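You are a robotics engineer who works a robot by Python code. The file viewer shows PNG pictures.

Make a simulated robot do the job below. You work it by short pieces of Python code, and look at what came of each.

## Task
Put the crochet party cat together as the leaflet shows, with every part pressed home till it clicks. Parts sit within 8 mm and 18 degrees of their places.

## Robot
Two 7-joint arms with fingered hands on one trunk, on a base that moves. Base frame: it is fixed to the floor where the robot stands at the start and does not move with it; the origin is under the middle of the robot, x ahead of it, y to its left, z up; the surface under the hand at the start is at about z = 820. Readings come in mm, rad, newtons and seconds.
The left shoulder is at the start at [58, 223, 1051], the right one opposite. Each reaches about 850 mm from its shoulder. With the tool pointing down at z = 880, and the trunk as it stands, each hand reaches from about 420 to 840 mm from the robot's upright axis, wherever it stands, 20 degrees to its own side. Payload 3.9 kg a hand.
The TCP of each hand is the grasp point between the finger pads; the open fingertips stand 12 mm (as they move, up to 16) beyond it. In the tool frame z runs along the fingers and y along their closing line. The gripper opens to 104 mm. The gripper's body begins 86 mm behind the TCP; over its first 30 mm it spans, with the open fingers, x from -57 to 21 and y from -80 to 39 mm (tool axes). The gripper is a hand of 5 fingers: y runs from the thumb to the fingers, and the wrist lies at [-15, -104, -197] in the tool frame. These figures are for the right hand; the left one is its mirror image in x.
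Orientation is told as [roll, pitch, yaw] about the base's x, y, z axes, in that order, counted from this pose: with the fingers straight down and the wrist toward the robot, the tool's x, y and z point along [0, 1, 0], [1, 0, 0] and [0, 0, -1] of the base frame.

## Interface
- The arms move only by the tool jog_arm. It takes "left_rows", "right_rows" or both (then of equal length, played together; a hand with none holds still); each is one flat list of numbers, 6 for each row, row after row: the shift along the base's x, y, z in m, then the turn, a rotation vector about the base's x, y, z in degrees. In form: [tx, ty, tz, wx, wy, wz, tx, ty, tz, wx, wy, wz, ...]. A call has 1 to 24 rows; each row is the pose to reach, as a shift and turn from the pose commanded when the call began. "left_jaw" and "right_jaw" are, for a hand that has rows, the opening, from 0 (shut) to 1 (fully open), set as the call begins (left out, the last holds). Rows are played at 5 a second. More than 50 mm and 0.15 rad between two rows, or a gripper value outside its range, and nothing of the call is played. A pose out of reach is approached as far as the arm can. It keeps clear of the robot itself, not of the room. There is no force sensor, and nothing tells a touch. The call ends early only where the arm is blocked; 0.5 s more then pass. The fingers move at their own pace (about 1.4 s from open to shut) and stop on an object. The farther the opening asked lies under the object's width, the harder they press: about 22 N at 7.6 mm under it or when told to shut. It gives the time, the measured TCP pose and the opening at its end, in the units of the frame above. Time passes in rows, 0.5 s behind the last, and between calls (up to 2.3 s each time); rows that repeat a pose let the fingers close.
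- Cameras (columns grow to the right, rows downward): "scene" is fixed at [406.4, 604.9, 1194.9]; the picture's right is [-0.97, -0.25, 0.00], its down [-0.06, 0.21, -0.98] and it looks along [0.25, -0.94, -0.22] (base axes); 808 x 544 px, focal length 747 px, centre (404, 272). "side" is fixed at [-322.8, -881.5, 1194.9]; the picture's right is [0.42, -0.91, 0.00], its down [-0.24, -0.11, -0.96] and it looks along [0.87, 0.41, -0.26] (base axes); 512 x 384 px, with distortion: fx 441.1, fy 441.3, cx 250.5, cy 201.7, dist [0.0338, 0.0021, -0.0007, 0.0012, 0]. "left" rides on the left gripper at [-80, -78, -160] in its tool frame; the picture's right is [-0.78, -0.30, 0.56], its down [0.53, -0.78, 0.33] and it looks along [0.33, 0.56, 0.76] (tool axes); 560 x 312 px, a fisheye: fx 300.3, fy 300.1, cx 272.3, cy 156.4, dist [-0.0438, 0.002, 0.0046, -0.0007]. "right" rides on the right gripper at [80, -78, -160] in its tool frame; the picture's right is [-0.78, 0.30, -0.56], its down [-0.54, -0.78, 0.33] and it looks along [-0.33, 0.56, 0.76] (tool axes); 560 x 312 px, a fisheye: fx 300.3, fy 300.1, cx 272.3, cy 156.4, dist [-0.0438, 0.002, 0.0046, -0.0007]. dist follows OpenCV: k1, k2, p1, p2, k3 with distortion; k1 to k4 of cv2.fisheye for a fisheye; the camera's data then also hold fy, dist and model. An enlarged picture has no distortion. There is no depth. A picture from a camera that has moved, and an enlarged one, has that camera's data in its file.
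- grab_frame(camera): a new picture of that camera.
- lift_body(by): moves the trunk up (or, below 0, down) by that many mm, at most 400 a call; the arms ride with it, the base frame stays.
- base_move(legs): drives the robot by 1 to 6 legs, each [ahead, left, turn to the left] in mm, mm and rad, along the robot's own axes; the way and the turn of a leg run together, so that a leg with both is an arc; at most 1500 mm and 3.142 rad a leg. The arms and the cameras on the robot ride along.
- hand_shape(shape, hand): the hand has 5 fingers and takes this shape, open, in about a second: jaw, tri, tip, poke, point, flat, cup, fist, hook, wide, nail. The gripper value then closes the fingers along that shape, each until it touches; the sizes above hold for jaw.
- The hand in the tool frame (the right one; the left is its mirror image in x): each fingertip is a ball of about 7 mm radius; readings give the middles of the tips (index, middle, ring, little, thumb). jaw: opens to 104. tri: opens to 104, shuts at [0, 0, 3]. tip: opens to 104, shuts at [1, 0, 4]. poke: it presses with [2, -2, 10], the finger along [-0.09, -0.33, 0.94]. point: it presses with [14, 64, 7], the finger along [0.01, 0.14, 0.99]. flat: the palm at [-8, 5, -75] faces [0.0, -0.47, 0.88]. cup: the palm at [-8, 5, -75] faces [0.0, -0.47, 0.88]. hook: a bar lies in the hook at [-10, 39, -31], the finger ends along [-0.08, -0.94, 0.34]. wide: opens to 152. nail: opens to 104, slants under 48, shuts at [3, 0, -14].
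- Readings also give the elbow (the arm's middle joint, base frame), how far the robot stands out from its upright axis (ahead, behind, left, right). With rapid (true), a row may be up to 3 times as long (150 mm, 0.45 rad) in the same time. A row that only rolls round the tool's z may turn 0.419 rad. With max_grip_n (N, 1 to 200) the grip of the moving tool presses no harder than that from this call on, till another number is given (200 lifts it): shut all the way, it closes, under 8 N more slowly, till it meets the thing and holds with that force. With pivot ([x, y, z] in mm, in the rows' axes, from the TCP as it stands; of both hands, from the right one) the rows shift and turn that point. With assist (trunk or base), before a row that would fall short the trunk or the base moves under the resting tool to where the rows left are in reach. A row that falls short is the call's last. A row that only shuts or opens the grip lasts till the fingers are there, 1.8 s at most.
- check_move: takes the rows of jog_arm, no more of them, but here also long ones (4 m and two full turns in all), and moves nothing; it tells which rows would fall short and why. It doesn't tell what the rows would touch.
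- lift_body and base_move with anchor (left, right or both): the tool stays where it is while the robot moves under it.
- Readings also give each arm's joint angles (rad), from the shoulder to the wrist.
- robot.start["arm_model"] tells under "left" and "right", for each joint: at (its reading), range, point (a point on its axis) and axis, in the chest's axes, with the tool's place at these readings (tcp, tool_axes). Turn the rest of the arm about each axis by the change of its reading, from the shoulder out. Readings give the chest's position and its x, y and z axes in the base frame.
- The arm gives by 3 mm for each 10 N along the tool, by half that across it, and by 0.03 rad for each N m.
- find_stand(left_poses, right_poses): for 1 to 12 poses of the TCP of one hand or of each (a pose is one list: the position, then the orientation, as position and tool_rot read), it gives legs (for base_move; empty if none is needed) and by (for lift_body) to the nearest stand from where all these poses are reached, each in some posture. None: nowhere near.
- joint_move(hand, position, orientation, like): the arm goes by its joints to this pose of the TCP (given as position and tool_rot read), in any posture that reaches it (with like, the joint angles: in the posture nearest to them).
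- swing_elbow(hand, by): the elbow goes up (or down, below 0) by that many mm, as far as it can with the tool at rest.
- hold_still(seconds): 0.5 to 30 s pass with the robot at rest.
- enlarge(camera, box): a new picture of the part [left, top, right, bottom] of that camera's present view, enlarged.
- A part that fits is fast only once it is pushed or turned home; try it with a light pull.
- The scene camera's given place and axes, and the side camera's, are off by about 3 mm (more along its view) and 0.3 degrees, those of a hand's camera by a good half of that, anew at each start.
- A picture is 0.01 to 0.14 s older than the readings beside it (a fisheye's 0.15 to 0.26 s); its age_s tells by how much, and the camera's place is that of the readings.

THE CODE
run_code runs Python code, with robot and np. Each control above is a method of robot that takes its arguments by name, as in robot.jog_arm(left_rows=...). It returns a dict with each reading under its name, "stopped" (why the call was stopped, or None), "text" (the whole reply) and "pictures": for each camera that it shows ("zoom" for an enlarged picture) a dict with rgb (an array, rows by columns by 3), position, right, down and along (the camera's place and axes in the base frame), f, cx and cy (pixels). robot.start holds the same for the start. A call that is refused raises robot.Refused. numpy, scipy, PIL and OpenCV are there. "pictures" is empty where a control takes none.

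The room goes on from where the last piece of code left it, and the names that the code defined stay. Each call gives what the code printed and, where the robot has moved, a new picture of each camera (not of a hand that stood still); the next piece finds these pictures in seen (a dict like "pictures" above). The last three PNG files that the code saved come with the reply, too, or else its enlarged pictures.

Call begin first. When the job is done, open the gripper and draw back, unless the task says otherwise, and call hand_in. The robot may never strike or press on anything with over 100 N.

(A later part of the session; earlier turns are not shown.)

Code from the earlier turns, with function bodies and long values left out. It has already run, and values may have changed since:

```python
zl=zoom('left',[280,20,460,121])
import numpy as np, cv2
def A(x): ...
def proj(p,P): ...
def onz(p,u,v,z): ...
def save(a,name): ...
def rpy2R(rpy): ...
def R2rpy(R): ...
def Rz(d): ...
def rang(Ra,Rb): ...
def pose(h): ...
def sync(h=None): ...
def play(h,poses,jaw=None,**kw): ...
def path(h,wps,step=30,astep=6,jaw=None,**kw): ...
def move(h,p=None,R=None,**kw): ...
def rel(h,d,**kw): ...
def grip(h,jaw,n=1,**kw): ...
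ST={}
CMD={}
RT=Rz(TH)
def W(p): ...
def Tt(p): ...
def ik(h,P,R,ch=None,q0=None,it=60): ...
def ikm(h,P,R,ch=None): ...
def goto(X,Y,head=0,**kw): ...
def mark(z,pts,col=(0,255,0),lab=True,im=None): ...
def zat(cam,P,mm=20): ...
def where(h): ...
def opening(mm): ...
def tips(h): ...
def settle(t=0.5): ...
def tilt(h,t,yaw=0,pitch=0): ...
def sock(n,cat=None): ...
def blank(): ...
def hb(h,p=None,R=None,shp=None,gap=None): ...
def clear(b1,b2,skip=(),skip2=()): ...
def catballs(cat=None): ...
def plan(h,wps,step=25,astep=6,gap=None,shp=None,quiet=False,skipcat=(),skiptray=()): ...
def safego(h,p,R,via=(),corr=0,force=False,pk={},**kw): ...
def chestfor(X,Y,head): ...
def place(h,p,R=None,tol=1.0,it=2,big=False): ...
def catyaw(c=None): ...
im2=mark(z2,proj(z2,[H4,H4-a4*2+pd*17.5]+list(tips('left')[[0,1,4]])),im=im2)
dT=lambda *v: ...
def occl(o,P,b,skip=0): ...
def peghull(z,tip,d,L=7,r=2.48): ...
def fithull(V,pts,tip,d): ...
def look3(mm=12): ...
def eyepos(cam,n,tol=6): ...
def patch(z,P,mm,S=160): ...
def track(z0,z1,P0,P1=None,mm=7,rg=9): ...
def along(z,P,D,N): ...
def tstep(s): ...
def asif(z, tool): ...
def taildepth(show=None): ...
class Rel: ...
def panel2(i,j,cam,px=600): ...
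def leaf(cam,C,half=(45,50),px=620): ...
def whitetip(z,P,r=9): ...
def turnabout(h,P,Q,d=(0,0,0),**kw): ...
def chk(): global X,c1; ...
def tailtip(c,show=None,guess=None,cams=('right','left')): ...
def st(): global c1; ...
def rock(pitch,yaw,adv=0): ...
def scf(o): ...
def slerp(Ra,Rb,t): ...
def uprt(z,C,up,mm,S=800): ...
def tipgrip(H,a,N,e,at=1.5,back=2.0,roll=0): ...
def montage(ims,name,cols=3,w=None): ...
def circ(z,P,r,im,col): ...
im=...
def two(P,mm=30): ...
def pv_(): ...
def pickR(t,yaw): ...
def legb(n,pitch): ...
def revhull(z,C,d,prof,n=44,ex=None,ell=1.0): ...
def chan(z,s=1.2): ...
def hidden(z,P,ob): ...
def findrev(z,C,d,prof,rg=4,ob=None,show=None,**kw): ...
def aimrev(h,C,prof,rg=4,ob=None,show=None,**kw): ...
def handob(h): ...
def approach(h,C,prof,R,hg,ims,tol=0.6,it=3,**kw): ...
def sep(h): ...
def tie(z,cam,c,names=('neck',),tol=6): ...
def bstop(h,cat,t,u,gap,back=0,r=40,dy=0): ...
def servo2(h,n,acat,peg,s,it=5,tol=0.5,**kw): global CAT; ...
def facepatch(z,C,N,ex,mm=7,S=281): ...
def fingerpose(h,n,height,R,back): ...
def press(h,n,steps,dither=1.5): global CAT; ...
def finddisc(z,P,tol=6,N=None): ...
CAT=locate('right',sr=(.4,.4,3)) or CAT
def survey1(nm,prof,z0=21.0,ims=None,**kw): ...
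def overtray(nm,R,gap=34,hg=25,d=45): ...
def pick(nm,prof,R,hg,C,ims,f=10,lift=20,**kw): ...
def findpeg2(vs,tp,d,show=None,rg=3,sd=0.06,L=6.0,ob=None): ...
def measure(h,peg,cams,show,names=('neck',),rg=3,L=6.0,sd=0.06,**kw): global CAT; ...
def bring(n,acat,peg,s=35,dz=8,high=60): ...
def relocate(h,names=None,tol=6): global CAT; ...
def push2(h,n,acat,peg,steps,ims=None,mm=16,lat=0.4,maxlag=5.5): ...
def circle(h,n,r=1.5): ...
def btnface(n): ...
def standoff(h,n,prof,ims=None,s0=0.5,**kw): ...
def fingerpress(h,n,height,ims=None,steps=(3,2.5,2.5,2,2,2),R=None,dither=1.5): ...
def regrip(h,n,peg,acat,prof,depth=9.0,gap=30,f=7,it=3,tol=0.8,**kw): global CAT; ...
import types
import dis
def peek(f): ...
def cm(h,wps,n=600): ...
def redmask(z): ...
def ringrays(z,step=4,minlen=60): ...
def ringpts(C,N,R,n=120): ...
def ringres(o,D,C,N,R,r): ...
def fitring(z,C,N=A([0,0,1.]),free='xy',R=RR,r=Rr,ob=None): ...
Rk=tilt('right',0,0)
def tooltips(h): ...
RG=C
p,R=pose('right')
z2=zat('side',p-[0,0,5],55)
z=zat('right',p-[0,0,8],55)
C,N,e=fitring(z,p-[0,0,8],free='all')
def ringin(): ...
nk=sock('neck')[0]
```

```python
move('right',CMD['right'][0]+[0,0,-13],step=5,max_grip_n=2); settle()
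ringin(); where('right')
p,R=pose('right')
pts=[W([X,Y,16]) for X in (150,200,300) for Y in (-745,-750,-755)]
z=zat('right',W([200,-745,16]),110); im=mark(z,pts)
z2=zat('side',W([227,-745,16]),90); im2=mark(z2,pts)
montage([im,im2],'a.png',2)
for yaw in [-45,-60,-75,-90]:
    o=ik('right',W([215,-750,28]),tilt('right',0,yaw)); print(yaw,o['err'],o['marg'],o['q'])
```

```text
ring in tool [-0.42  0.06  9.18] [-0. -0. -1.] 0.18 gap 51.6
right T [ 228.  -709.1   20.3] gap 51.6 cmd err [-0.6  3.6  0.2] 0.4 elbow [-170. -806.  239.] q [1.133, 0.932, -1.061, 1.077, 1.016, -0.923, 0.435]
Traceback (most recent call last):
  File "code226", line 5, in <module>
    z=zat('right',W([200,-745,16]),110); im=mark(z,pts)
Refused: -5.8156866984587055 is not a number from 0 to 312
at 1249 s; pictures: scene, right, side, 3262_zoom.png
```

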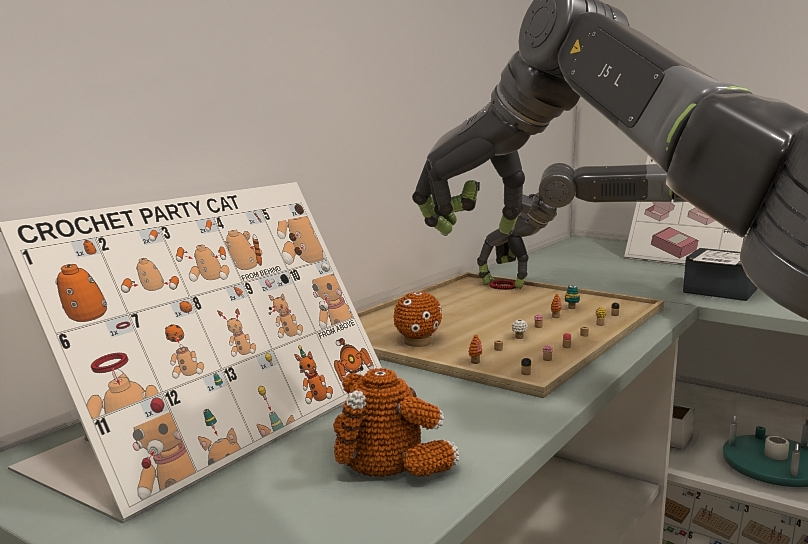

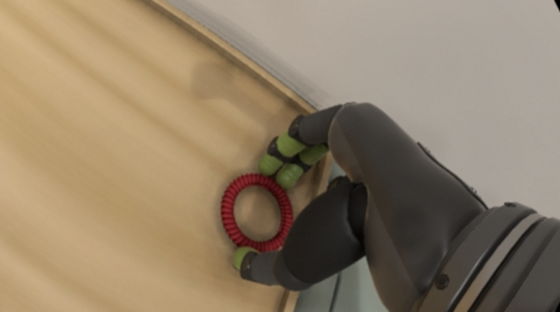

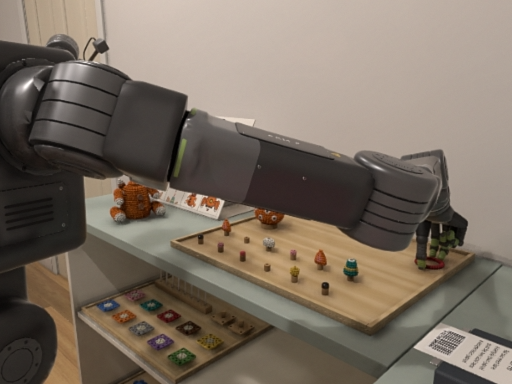

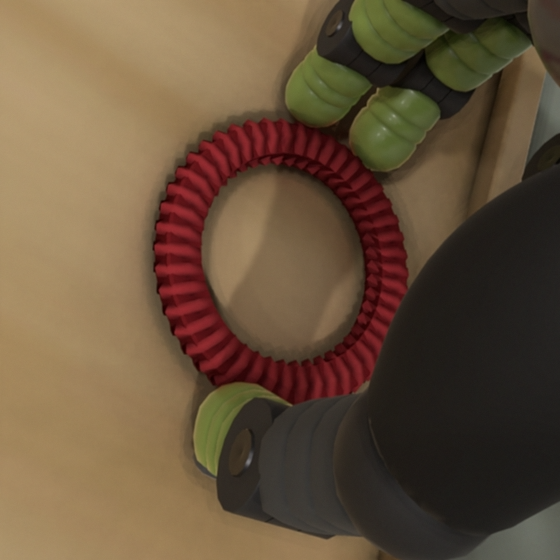

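```python
pts=[W([X,Y,16]) for X in (150,200,300) for Y in (-745,-755,-765)]
z=zat('right',W([230,-745,16]),85); im=mark(z,pts)
z2=zat('side',W([227,-745,16]),90); im2=mark(z2,pts)
montage([im,im2],'a.png',2,w=900)
for yaw in [-45,-60,-75,-90]:
    o=ik('right',W([215,-750,28]),tilt('right',0,yaw)); print(yaw,o['err'],o['marg'],o['q'])
```

```text
Traceback (most recent call last):
  File "code227", line 2, in <module>
    z=zat('right',W([230,-745,16]),85); im=mark(z,pts)
                                           ~~~~^^^^^^^
  File "code19", line 28, in mark
    c=tuple(int(round(x)) for x in c); cv2.drawMarker(im,c,col,0,11,1)
                                       ~~~~~~~~~~~~~~^^^^^^^^^^^^^^^^^
cv2.error: OpenCV(4.12.0) :-1: error: (-5:Bad argument) in function 'drawMarker'
> Overload resolution failed:
>  - Can't parse 'position'. Expected sequence length 2, got 3
>  - Can't parse 'position'. Expected sequence length 2, got 3
at 1249 s; pictures: 3264_zoom.png
```

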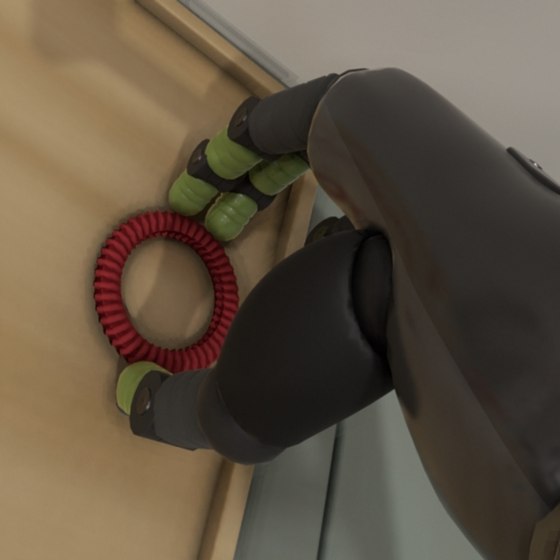

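```python
for uv in [(233,465),(252,465),(210,558),(234,558),(301,195),(317,190)]:
    print(uv,Tt(onz(z,uv[0],uv[1],836)).round(1))
z2=zat('side',W([227,-745,16]),90); im2=mark(z2,[proj(z2,p) for p in pts])
im=mark(z,[proj(z,p) for p in pts])
montage([im,im2],'a.png',2,w=900)
for yaw in [-45,-60,-75,-90]:
    o=ik('right',W([215,-750,28]),tilt('right',0,yaw)); print(yaw,o['err'],o['marg'],o['q'])
```

```text
(233, 465) [ 185.2 -748.7   16. ]
(252, 465) [ 187.7 -755.9   16. ]
(210, 558) [ 159.3 -748.7   16. ]
(234, 558) [ 161.6 -757.2   16. ]
(301, 195) [ 292.8 -749.    16. ]
(317, 190) [ 300.4 -756.5   16. ]
-45 5.833321232288298e-13 0.6502381515270097 [ 1.08  0.83 -0.9   1.07  0.54 -1.36  1.21]
-60 4.838986110288873e-13 0.5137240989685912 [ 1.13  0.73 -0.88  0.94  0.45 -1.49  1.4 ]
-75 3.448818290753307e-13 0.41212656298666706 [ 1.18  0.6  -0.81  0.74  0.32 -1.6   1.54]
-90 3.578688222971561e-08 0.3218522600168109 [ 1.31  0.43 -0.68  0.36  0.13 -1.58  1.65]
at 1249 s; pictures: a.png
```

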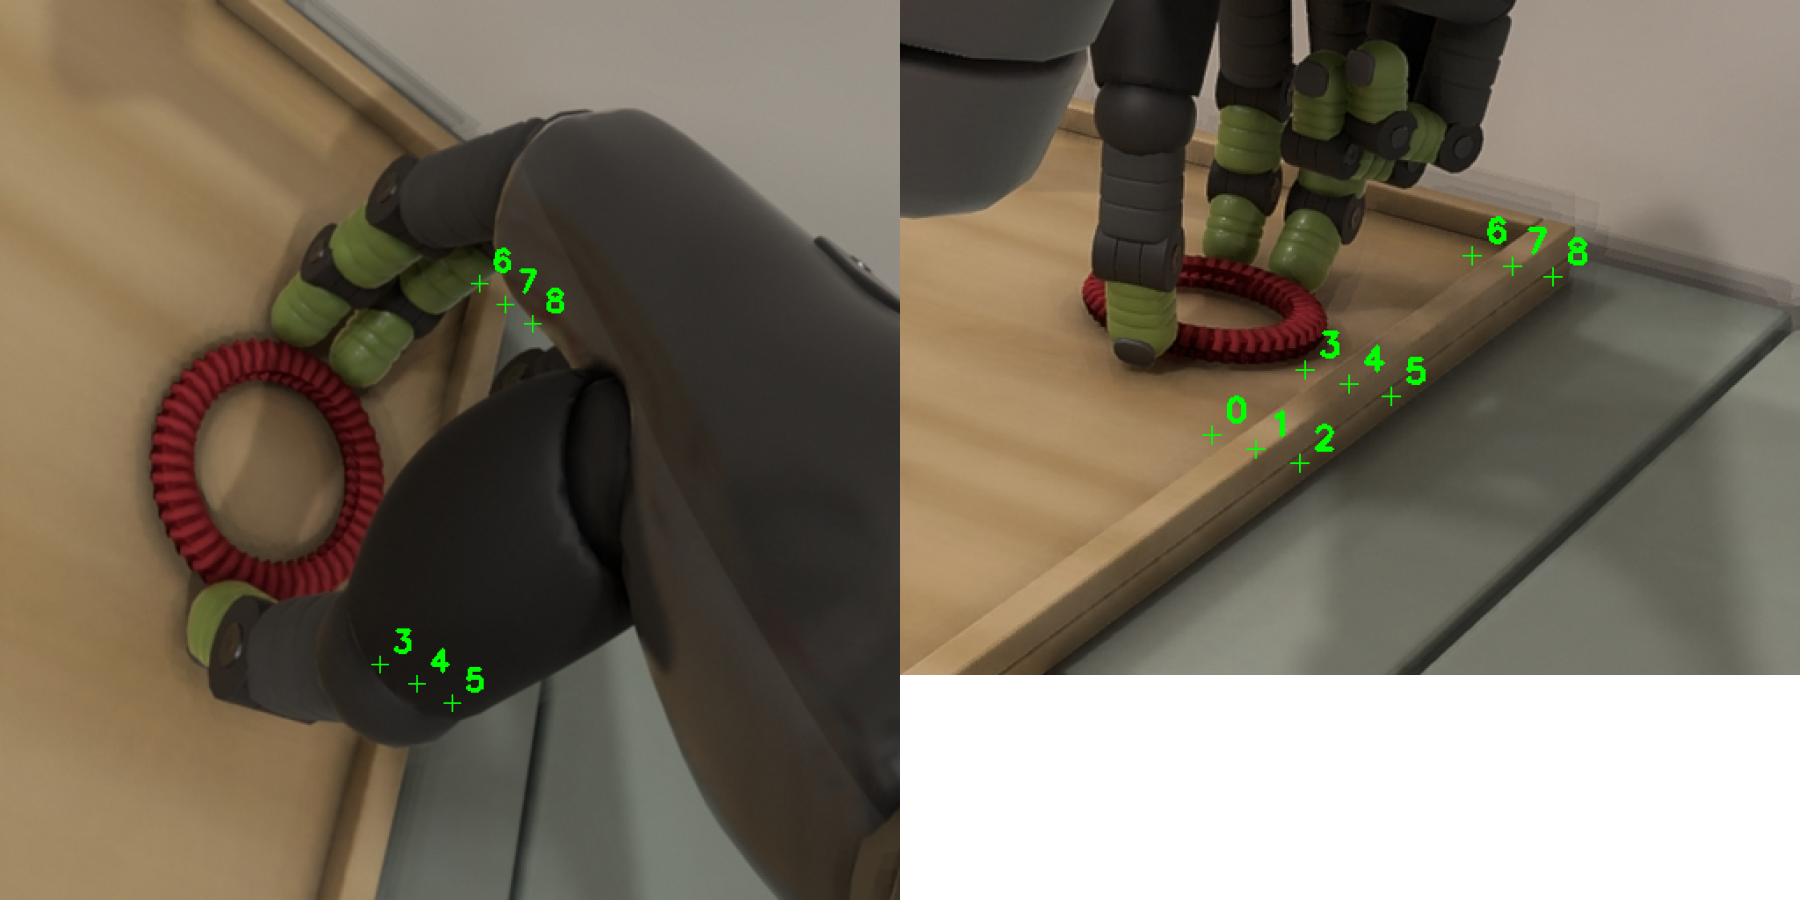

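```python
p0,R0=CMD['right']; pm,Rm=pose('right'); off=p0-pm
R1=tilt('right',0,-60)
P1=W([205,-753,37])+off*[1,1,0]
path('right',[(p0+[0,0,16],R0),(P1,R1)],step=8,astep=7)
settle(0.5); where('right')
C,N,z=ringin(); print(Tt(C).round(1))
d=Tt(C)
move('right',CMD['right'][0]+dT(0,-753-d[1],20.0-d[2]-0.5),step=4); settle()
C,N,z=ringin(); print(Tt(C).round(1)); where('right')
z2=zat('side',C,55)
montage([z['rgb'],z2['rgb']],'a.png',2)
```

```text
FAR FROM COMMAND [-2.24  2.08  0.3 ] 20.855161567951388
clock: 1251.8
left_position: [534.1, -162.9, 1069.8]
left_tool_rot: [-0.381, -0.001, -0.096]
left_finger_gap: 48.4
left_shape: tri
left_fingertips: [[-9.4, 30.8, 4.4], [8.8, 31.9, 4.5], [25.3, -6.9, -55.4], [36.3, -7.7, -61.5], [-0.2, -32.1, 3.4]]
left_joint angles: [1.445, 1.035, -1.025, 1.957, 1.325, -1.293, 1.016]
left_elbow: [268.4, 160.8, 1129.6]
right_position: [552.7, -891.7, 857.3]
right_t
right T [ 202.6 -755.4   37.4] gap 51.4 cmd err [-0.1 -0.   0.1] 0.2 elbow [-144. -774.  243.] q [1.208, 0.822, -1.1, 1.038, 0.607, -1.501, 1.491]
ring in tool [-0.58  0.03  9.85] [-0.01 -0.   -1.  ] 0.21 gap 51.4
[ 202.  -755.6   27.6]
ring in tool [-0.55  0.2   9.1 ] [-0.01  0.   -1.  ] 0.21 gap 51.7
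[ 203.3 -752.    19.2]
right T [ 203.9 -751.7   28.3] gap 51.7 cmd err [ 1.2  1.2 -0.9] 0.2 elbow [-148. -771.  241.] q [1.196, 0.81, -1.101, 1.028, 0.6, -1.491, 1.501]
at 1254 s; pictures: scene, right, side, a.png
```

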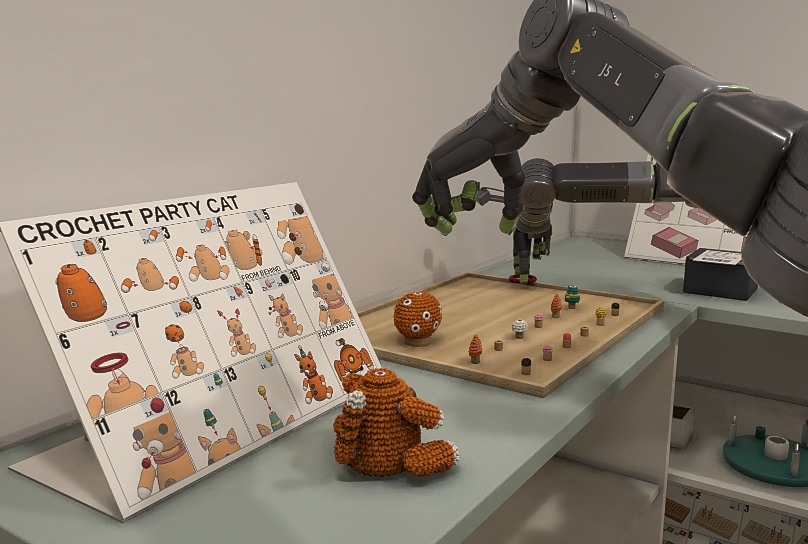

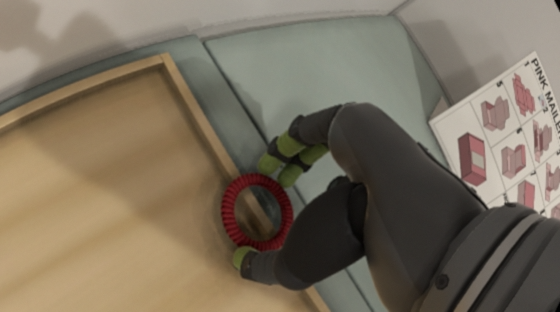

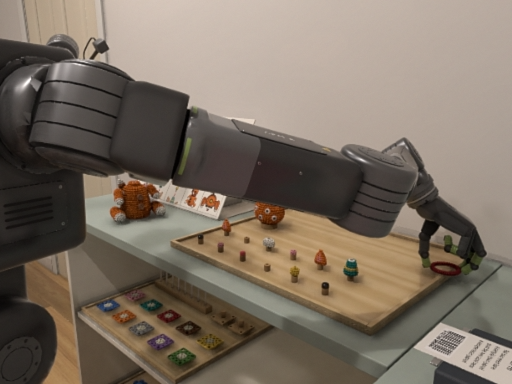

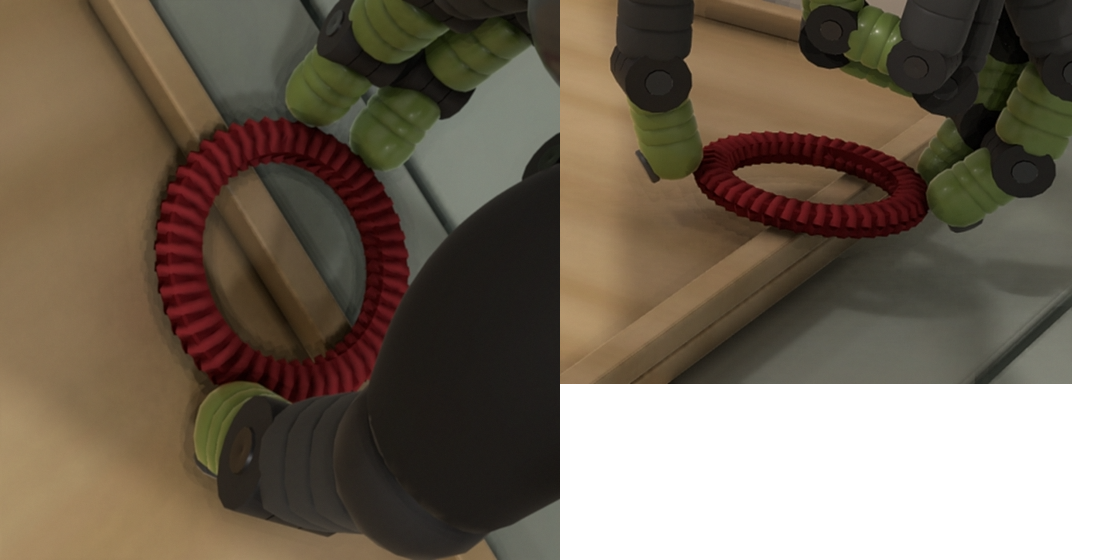

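```python
def ringin(g=None):
    global RZ
    p,R=pose('right'); z=zat('right',p+R@[0,0,RZ],50)
    C,N,e=fitring(z,p+R@[0,0,RZ],N=-R[:,2],free='all'); t=(C-p)@R; RZ=float(t[2]); print('ring in tool',t.round(2),(N@R).round(3),round(e,2),'gap',ST['right_finger_gap']); return C,N,z
RZ=9.1
for k in range(5):
    st_=min(2.0,RZ-3.9)
    if st_<0.4: break
    move('right',CMD['right'][0]+[0,0,-st_],step=2); settle(0.5)
    C,N,z=ringin(); print(Tt(C).round(1), 'lag',(pose('right')[0]-CMD['right'][0]).round(1))
    if (pose('right')[0]-CMD['right'][0])[2]>3: break
print(tooltips('right').round(1))
z2=zat('side',C,55)
montage([z['rgb'],z2['rgb']],'a.png',2)
```

```text
ring in tool [-0.59  0.2   8.58] [-0.01  0.01 -1.  ] 0.22 gap 51.7
[ 203.8 -750.6   18.8] lag [2.5 1.8 0.2]
ring in tool [-0.4   0.4   6.97] [-0.01  0.01 -1.  ] 0.22 gap 51.9
[ 202.6 -751.    18.4] lag [1.  2.1 0.2]
ring in tool [-0.71  0.59  6.51] [-0.01  0.01 -1.  ] 0.2 gap 51.9
[ 203.3 -751.9   20.1] lag [1.7 1.1 3.4]
[[  8.6  32.3   4.2]
 [ -9.   33.9   4.3]
 [-25.1  -6.  -58.8]
 [-35.6  -8.2 -65.1]
 [ -0.1 -35.    3.9]]
at 1257 s; pictures: scene, side, a.png
```

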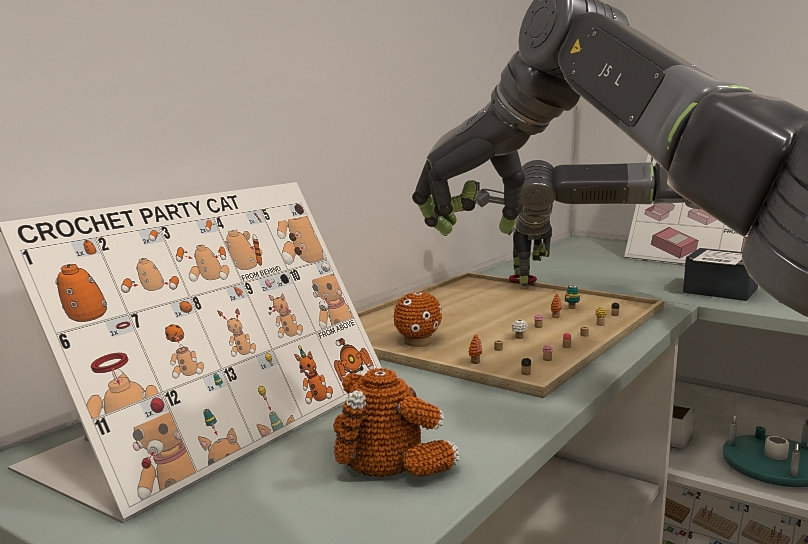

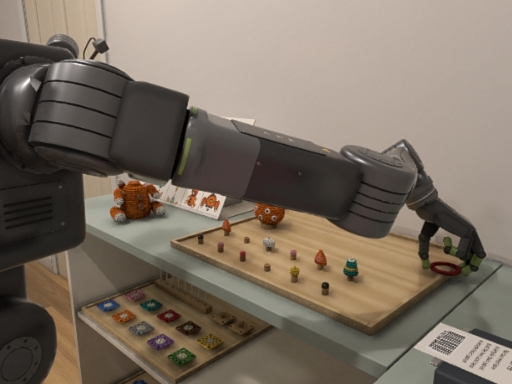

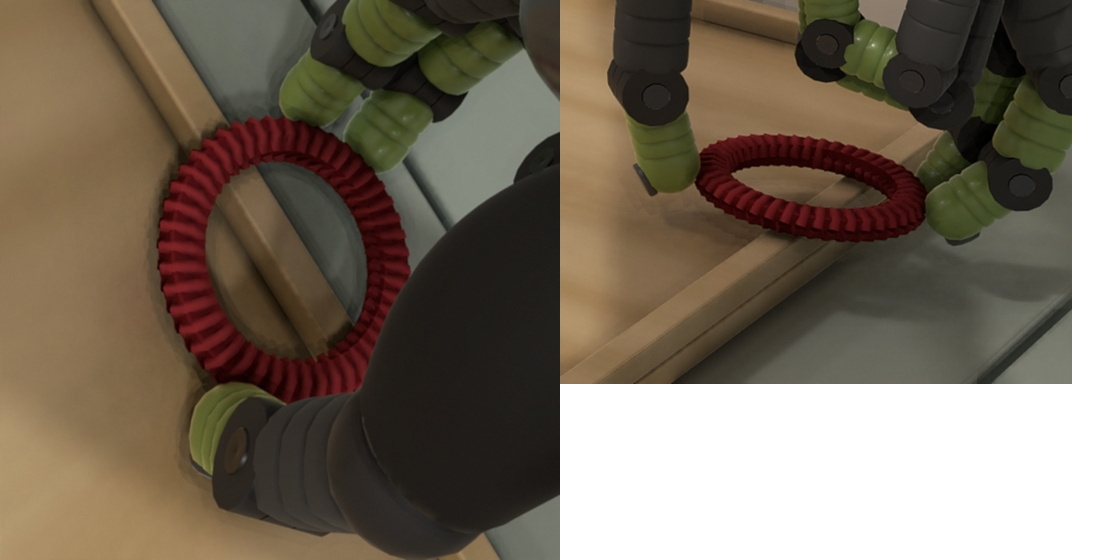

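```python
for k in range(3):
    settle(1.5); C,N,z=ringin(); print('lag',(pose('right')[0]-CMD['right'][0]).round(1), tooltips('right')[[0,1,4],2].round(1))
    if RZ<4.4: break
    if k<2 and RZ>5: move('right',CMD['right'][0]+[0,0,-0.8],step=2)
z2=zat('side',C,55)
montage([z['rgb'],z2['rgb']],'a.png',2)
```

```text
ring in tool [-0.79  0.6   6.49] [-0.01  0.01 -1.  ] 0.2 gap 51.9
lag [1.7 1.2 3.4] [4.2 4.3 3.9]
ring in tool [-0.75  0.39  4.5 ] [-0.01  0.01 -1.  ] 0.2 gap 52.1
lag [1.4 1.4 2.1] [4.2 4.3 3.9]
ring in tool [-0.64  0.42  4.55] [-0.01  0.01 -1.  ] 0.21 gap 52.1
lag [1.3 1.3 2. ] [4.2 4.3 3.9]
at 1262 s; pictures: scene, side, a.png
```

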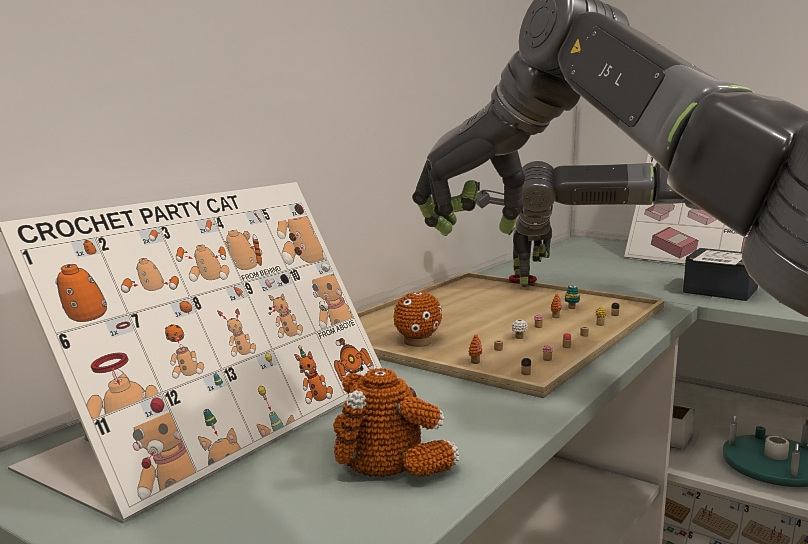

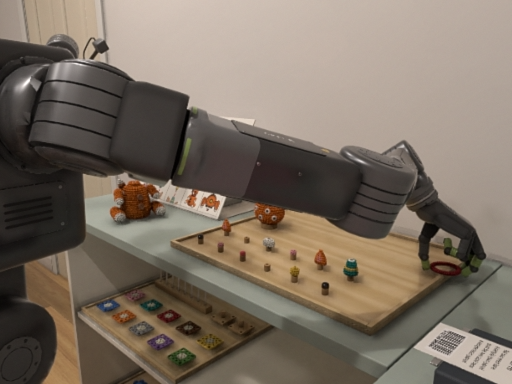

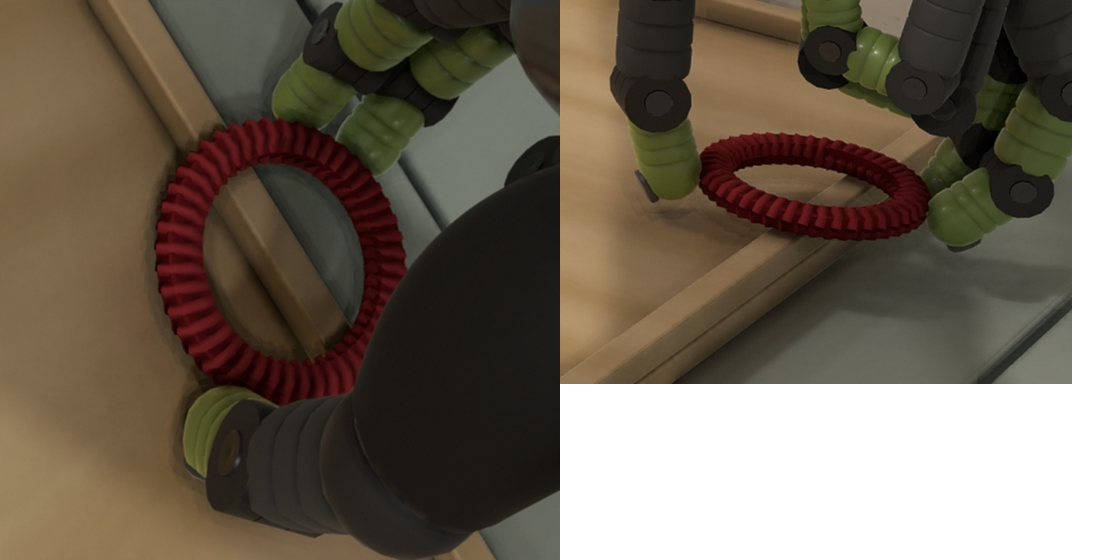

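```python
p0,R0=CMD['right']
move('right',p0+[0,0,15],step=5,max_grip_n=3); settle(); ringin()
R1=tilt('right',0,10)
path('right',[(W([170,-660,45]),R1)],step=10,astep=6); settle(); ringin(); where('right')
settle(5); ringin(); blank()
```

```text
FAR FROM COMMAND [ 3.3   2.19 -1.04] 80.67259919297855
clock: 1262.8
left_position: [534.2, -162.8, 1070.1]
left_tool_rot: [-0.381, -0.001, -0.096]
left_finger_gap: 48.4
left_shape: tri
left_fingertips: [[-9.4, 30.8, 4.4], [8.8, 31.9, 4.5], [25.3, -6.9, -55.4], [36.3, -7.7, -61.5], [-0.2, -32.1, 3.4]]
left_joint angles: [1.447, 1.035, -1.025, 1.957, 1.325, -1.293, 1.016]
left_elbow: [270.4, 156.7, 1130.3]
right_position: [556.9, -887.1, 856.4]
right_t
ring in tool [-0.19  0.41  5.75] [ 0.01 -0.01 -1.  ] 0.21 gap 52.1
FAR FROM COMMAND [ -1.08 -12.44   2.  ] 21.98329362504211
clock: 1269.7
left_position: [532.5, -163.5, 1070.2]
left_tool_rot: [-0.381, -0.001, -0.096]
left_finger_gap: 48.4
left_shape: tri
left_fingertips: [[-9.4, 30.8, 4.4], [8.8, 31.9, 4.5], [25.3, -6.9, -55.4], [36.3, -7.7, -61.5], [-0.2, -32.1, 3.4]]
left_joint angles: [1.447, 1.035, -1.023, 1.958, 1.326, -1.295, 1.016]
left_elbow: [269.2, 157.3, 1129.4]
right_position: [554.2, -803.3, 867.0]
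right_t
ring in tool [-0.16  0.26  4.37] [-0.05  0.   -1.  ] 0.15 gap 51.8
right T [ 173.5 -671.9   46.7] gap 51.8 cmd err [ 0.2  0.2 -0.3] 0.2 elbow [ -99. -689.  289.] q [1.449, 0.548, -1.033, 0.049, 1.758, -1.606, -1.84]
ring in tool [0.   0.45 5.02] [-0.04 -0.01 -1.  ] 0.17 gap 51.8
at 1275 s; pictures: scene, right, side, z.png
```

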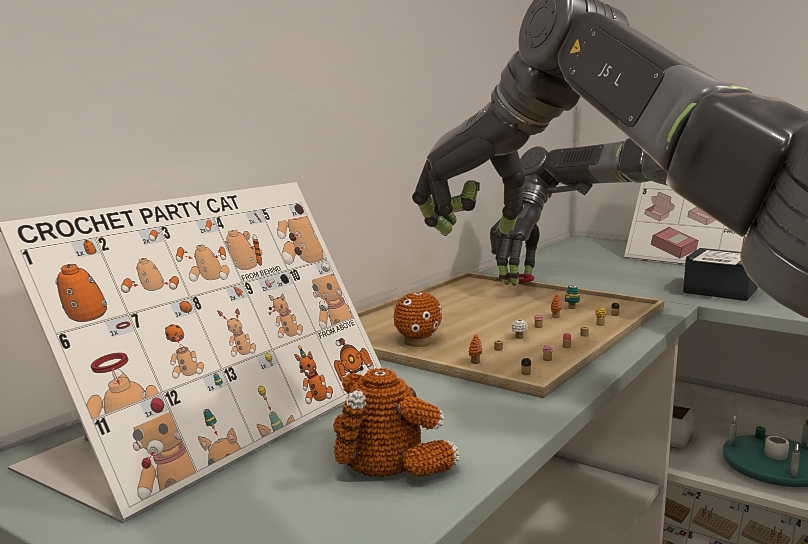

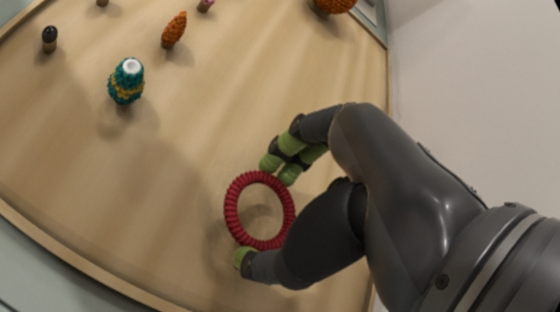

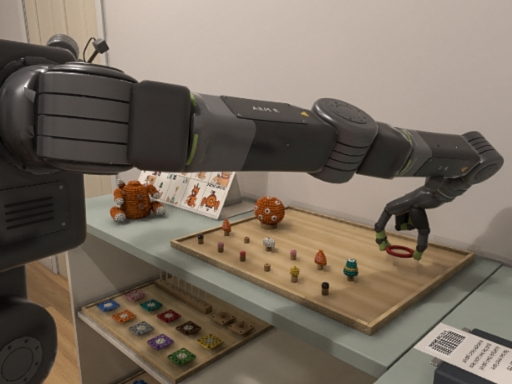

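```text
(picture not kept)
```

```python
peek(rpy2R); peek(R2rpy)
R0=np.array([[0,1,0],[1,0,0],[0,0,-1.]])
def allnames(c):
    s=set()
    for i in dis.get_instructions(c):
        if i.opname in('LOAD_GLOBAL','LOAD_NAME'): s.add(i.argval)
    for k in c.co_consts:
        if isinstance(k,types.CodeType): s|=allnames(k)
    return s
G=globals(); use={}
for k in [k for k,v in G.items() if isinstance(v,types.FunctionType) and v.__globals__ is G]:
    for n in allnames(G[k].__code__):
        if n in G and not isinstance(G[n],(types.FunctionType,types.ModuleType,type)): use.setdefault(n,[]).append(k)
print({n:(v if len(v)<4 else len(v)) for n,v in use.items()})
sync(); where('right'); where('left'); print(ST['right_tool_rot'])
p,R=pose('right'); print((RT.T@R).round(2), rang(R,tilt('right',0,90)))
```

```text
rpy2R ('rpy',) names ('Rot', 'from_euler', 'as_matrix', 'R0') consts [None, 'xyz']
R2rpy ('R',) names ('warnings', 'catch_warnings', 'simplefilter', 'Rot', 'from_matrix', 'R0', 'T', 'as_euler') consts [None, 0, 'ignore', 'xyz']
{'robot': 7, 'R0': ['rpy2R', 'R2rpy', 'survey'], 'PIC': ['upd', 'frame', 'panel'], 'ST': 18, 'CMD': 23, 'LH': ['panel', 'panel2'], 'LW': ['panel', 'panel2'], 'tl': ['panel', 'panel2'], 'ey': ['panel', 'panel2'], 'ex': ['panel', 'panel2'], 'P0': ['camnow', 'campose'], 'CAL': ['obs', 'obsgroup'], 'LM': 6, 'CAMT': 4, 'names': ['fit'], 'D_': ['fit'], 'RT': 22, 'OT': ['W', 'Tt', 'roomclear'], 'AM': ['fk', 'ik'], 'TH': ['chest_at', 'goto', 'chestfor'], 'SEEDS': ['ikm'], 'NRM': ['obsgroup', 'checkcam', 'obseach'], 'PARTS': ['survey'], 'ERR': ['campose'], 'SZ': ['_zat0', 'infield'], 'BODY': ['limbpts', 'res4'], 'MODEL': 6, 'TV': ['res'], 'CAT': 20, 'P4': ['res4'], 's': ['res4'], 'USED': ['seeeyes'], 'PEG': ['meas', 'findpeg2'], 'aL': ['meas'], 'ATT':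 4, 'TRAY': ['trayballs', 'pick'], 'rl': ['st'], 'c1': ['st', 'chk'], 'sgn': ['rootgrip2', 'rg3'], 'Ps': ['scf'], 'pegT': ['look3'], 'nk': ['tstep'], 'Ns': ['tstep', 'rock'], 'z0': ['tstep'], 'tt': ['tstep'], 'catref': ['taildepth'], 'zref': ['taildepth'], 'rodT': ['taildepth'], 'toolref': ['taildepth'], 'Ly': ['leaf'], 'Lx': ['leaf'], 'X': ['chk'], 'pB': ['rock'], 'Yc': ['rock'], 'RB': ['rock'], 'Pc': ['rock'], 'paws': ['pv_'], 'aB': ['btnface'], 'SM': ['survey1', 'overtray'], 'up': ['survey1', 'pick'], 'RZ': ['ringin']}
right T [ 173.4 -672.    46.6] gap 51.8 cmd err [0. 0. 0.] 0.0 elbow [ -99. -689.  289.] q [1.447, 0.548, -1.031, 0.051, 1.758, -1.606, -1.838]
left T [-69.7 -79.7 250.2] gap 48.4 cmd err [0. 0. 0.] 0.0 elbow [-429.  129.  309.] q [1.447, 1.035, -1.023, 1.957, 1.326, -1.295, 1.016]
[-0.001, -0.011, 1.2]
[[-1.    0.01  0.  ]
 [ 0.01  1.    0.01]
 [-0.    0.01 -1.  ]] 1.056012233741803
at 1275 s; pictures: none, as the robot has not moved
```

```python
import copy
KEEP={n:copy.deepcopy(G[n]) for n in ['R0','P0','RT','OT','AM','TH','SEEDS','SZ','PEG','up','aB','ERR','CAMT']}
def guard():
    for n,v in KEEP.items():
        w=G[n]
        try: same=(repr(w)==repr(v))
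        except Exception: same=False
        if not same: print('GUARD restored',n); G[n]=copy.deepcopy(v)
_play=play; _pose=pose
def pose(h):
    if not np.array_equal(G['R0'],KEEP['R0']): guard()
    return _pose(h)
def play(h,poses,jaw=None,**kw):
    guard()
    r=_play(h,poses,jaw,**kw)
    p,R=pose(h)
    if np.linalg.norm(p-poses[-1][0])>12 or rang(R,poses[-1][1])>8: raise RuntimeError('far from command')
    return r
print(KEEP['up'],KEEP['aB'],KEEP['PEG'])
R1=tilt('right',0,15)
plan('right',[(W([150,-640,50]),R1)])
path('right',[(W([150,-640,50]),R1)],step=10,astep=6); settle(); ringin(); where('right'); blank()
```

```text
[0. 0. 1.] [ 0. -1.  0.] [(0, 1.58), (1.3, 2.48), (9.0, 2.48)]
right plan: err 1957.1 margin 0.00 q6 -1.30 {'table': (27.6, 'f1t')} elbow [-398. -456.  621.]
ring in tool [ 0.07 -0.04  4.59] [-0.05 -0.   -1.  ] 0.17 gap 51.8
right T [ 151.3 -639.6   49.4] gap 51.8 cmd err [ 1.3  0.4 -0.6] 0.3 elbow [-202. -849.  256.] q [1.079, 1.096, -1.075, 1.534, 1.058, -0.963, 0.463]
at 1279 s; pictures: scene, right, side, z.png
```

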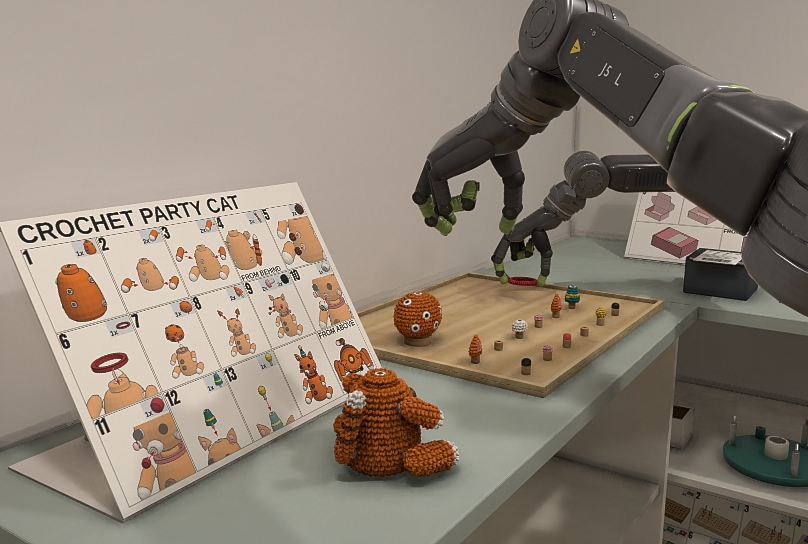

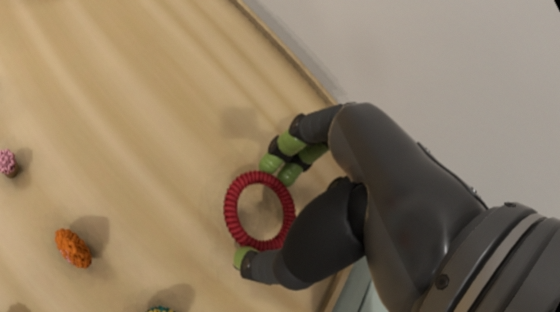

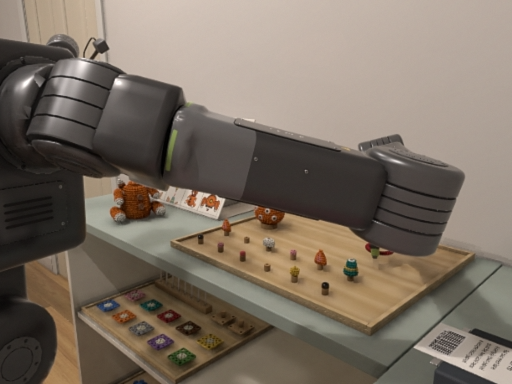

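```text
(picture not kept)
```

```python
path('right',[(W([140,-600,150]),R1)],step=20)
goto(-560,-70,0)
ringin(); where('right'); where('left')
nk=sock('neck')[0]
Rc=tilt('right',0,40)
safego('right',nk+[0,0,45],Rc,via=[(W([-10,-150,160]),tilt('right',0,20))],step=20)
ringin(); where('right')
CAT=relocate('right') or CAT
print(Tt(sock('neck')[0]))
save(zat('right',nk+[0,0,15],70)['rgb'],'a.png')
```

```text
base at [-560.  -70.] 0.9
ring in tool [-0.35  0.66  5.84] [-0.04 -0.01 -1.  ] 0.22 gap 51.8
right T [  11.6 -419.8  149.1] gap 51.8 cmd err [0. 0. 0.] 0.0 elbow [-356. -569.  278.] q [1.253, 1.045, -1.009, 1.642, 1.077, -1.257, 0.532]
left T [-61.9 134.5 249.7] gap 48.4 cmd err [0. 0. 0.] 0.0 elbow [-360.  427.  313.] q [1.445, 1.035, -1.025, 1.955, 1.325, -1.293, 1.014]
right plan: err 0.0 margin 0.58 q6 -1.20 {'cat': (38.1, 'f0t', 'neck')} elbow [-207. -328.  288.]
ring in tool [-0.03  0.34  5.12] [-0.05 -0.01 -1.  ] 0.17 gap 51.8
right T [-14.9  20.8 141.7] gap 51.8 cmd err [-0.2 -1.6 -3.9] 0.3 elbow [-211. -324.  262.] q [1.386, 0.155, -1.204, 1.431, 0.965, -1.279, 0.508]
[-14.73  22.37 100.65]
at 1290 s; pictures: scene, right, left, side, a.png
```

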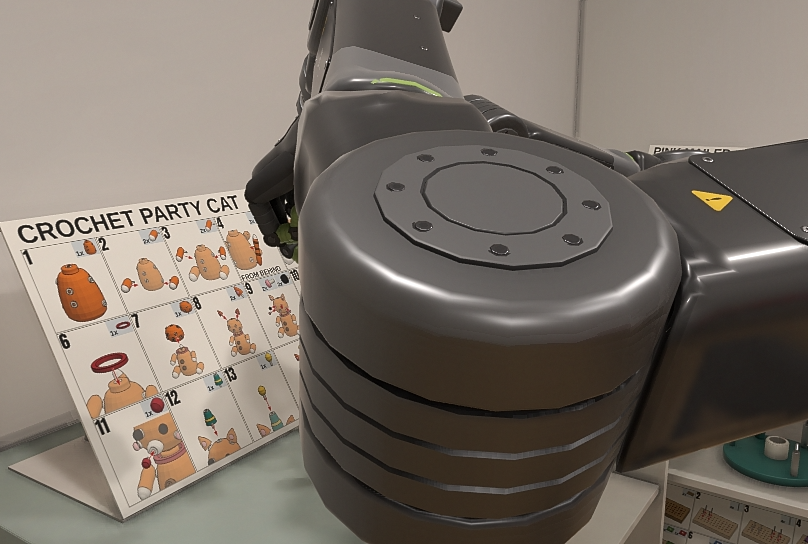

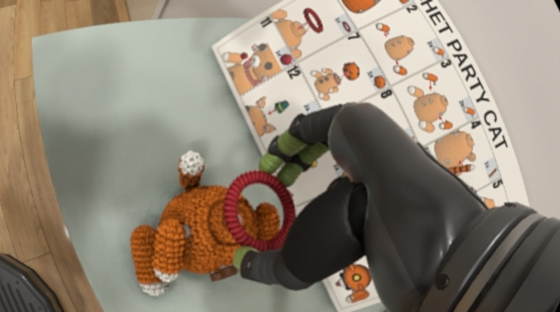

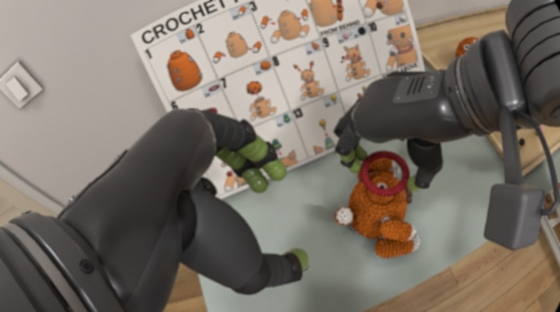

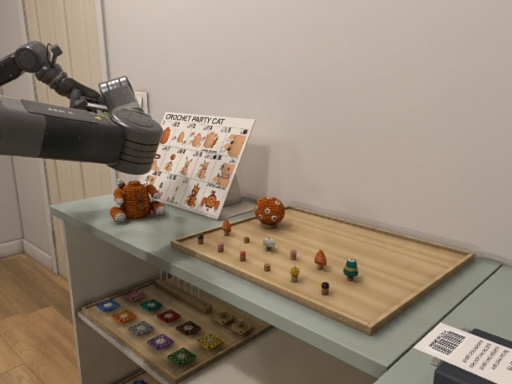

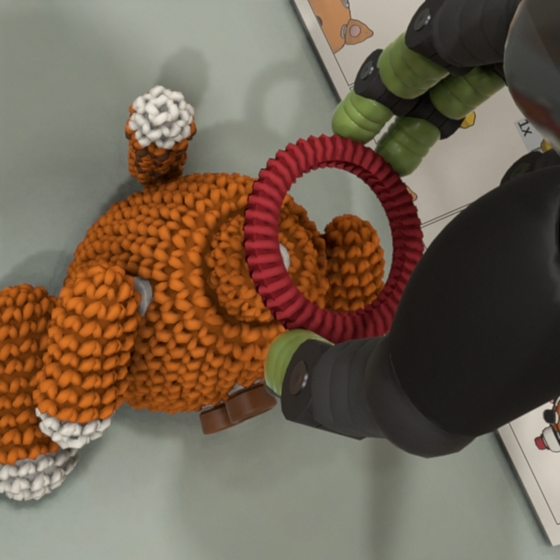

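```python
move('right',CMD['right'][0]+[0,0,-26],step=8); settle()
C,N,z=ringin()
CAT=relocate('right') or CAT
nk=sock('neck')[0]; print('ring-neck T',(RT.T@(C-nk)).round(1))
zl=zat('left',nk,60)
montage([zat('right',nk,60)['rgb'],zl['rgb']],'a.png',2)
```

```text
ring in tool [-0.14  0.35  5.11] [-0.04 -0.01 -1.  ] 0.16 gap 51.8
Traceback (most recent call last):
  File "code236", line 4, in <module>
    nk=sock('neck')[0]; print('ring-neck T',(RT.T@(C-nk)).round(1))
       ~~~~^^^^^^^^
TypeError: cannot unpack non-iterable int object
at 1292 s; pictures: scene, right, side, 3319_zoom.png, 3320_zoom.png
```

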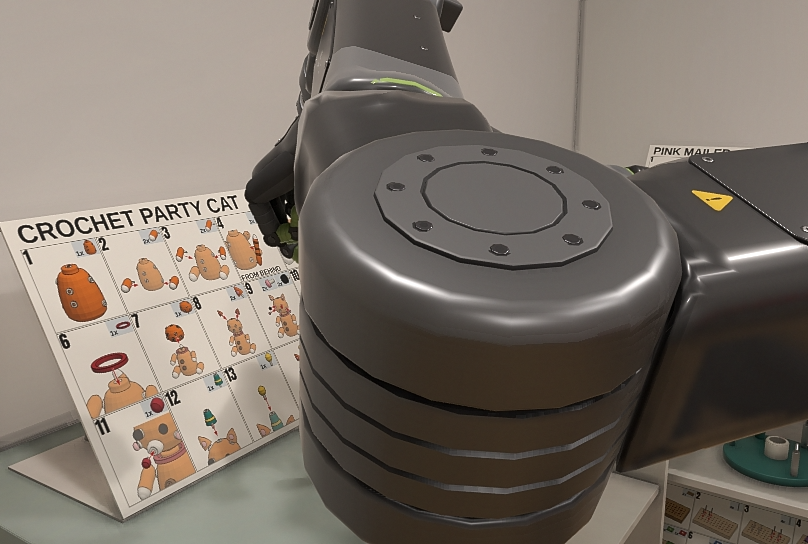

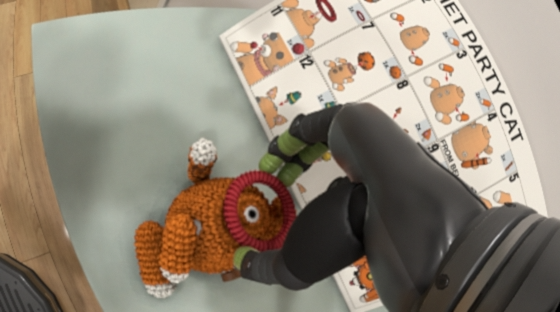

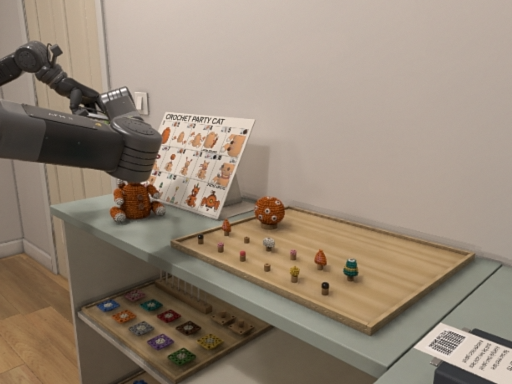

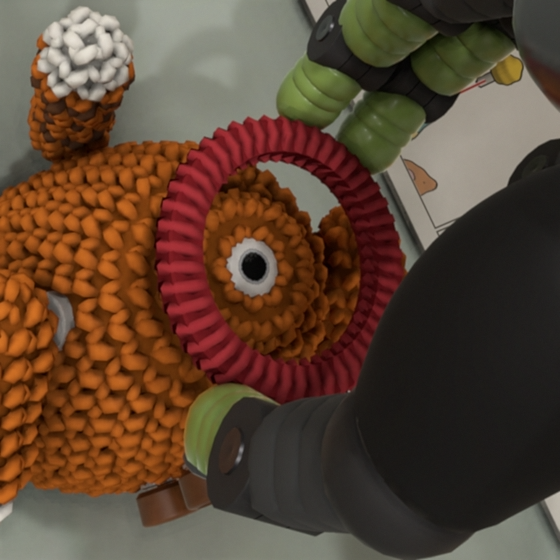

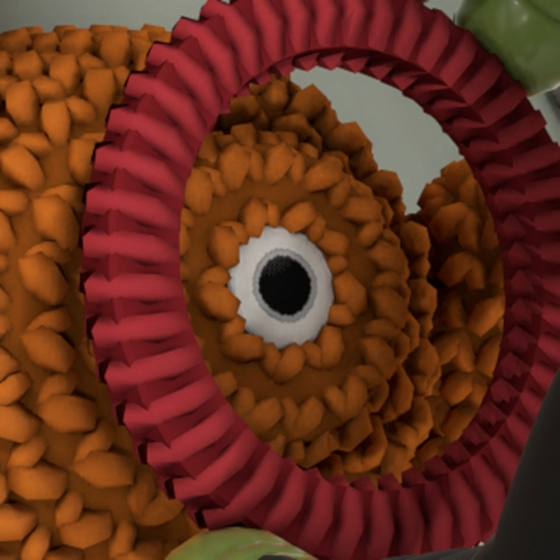

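```python
CAT=(A([619.93,-86.77,819.48]),Rz(58.7))
print(relocate('right')); print(CAT[0],catyaw())
nk=sock('neck')[0]; C,N,z=ringin(); print('ring-neck T',(RT.T@(C-nk)).round(1))
e=nk-C; e[2]=0
move('right',CMD['right'][0]+e+[0,0,-8],step=4); settle()
relocate('right'); nk=sock('neck')[0]; C,N,z=ringin(); print('ring-neck T',(RT.T@(C-nk)).round(1))
zl=zat('left',nk,60)
montage([zat('right',nk,60)['rgb'],zl['rgb']],'a.png',2)
```

```text
1
[619.76 -87.72 819.54] 79.0999996807524
ring in tool [-0.14  0.34  5.11] [-0.04 -0.01 -1.  ] 0.17 gap 51.8
ring-neck T [-0.6 -0.3 13.2]
ring in tool [-0.28  0.53  5.45] [-0.04 -0.01 -1.  ] 0.18 gap 51.8
ring-neck T [0.9 1.2 5.9]
at 1293 s; pictures: scene, right, side, a.png
```

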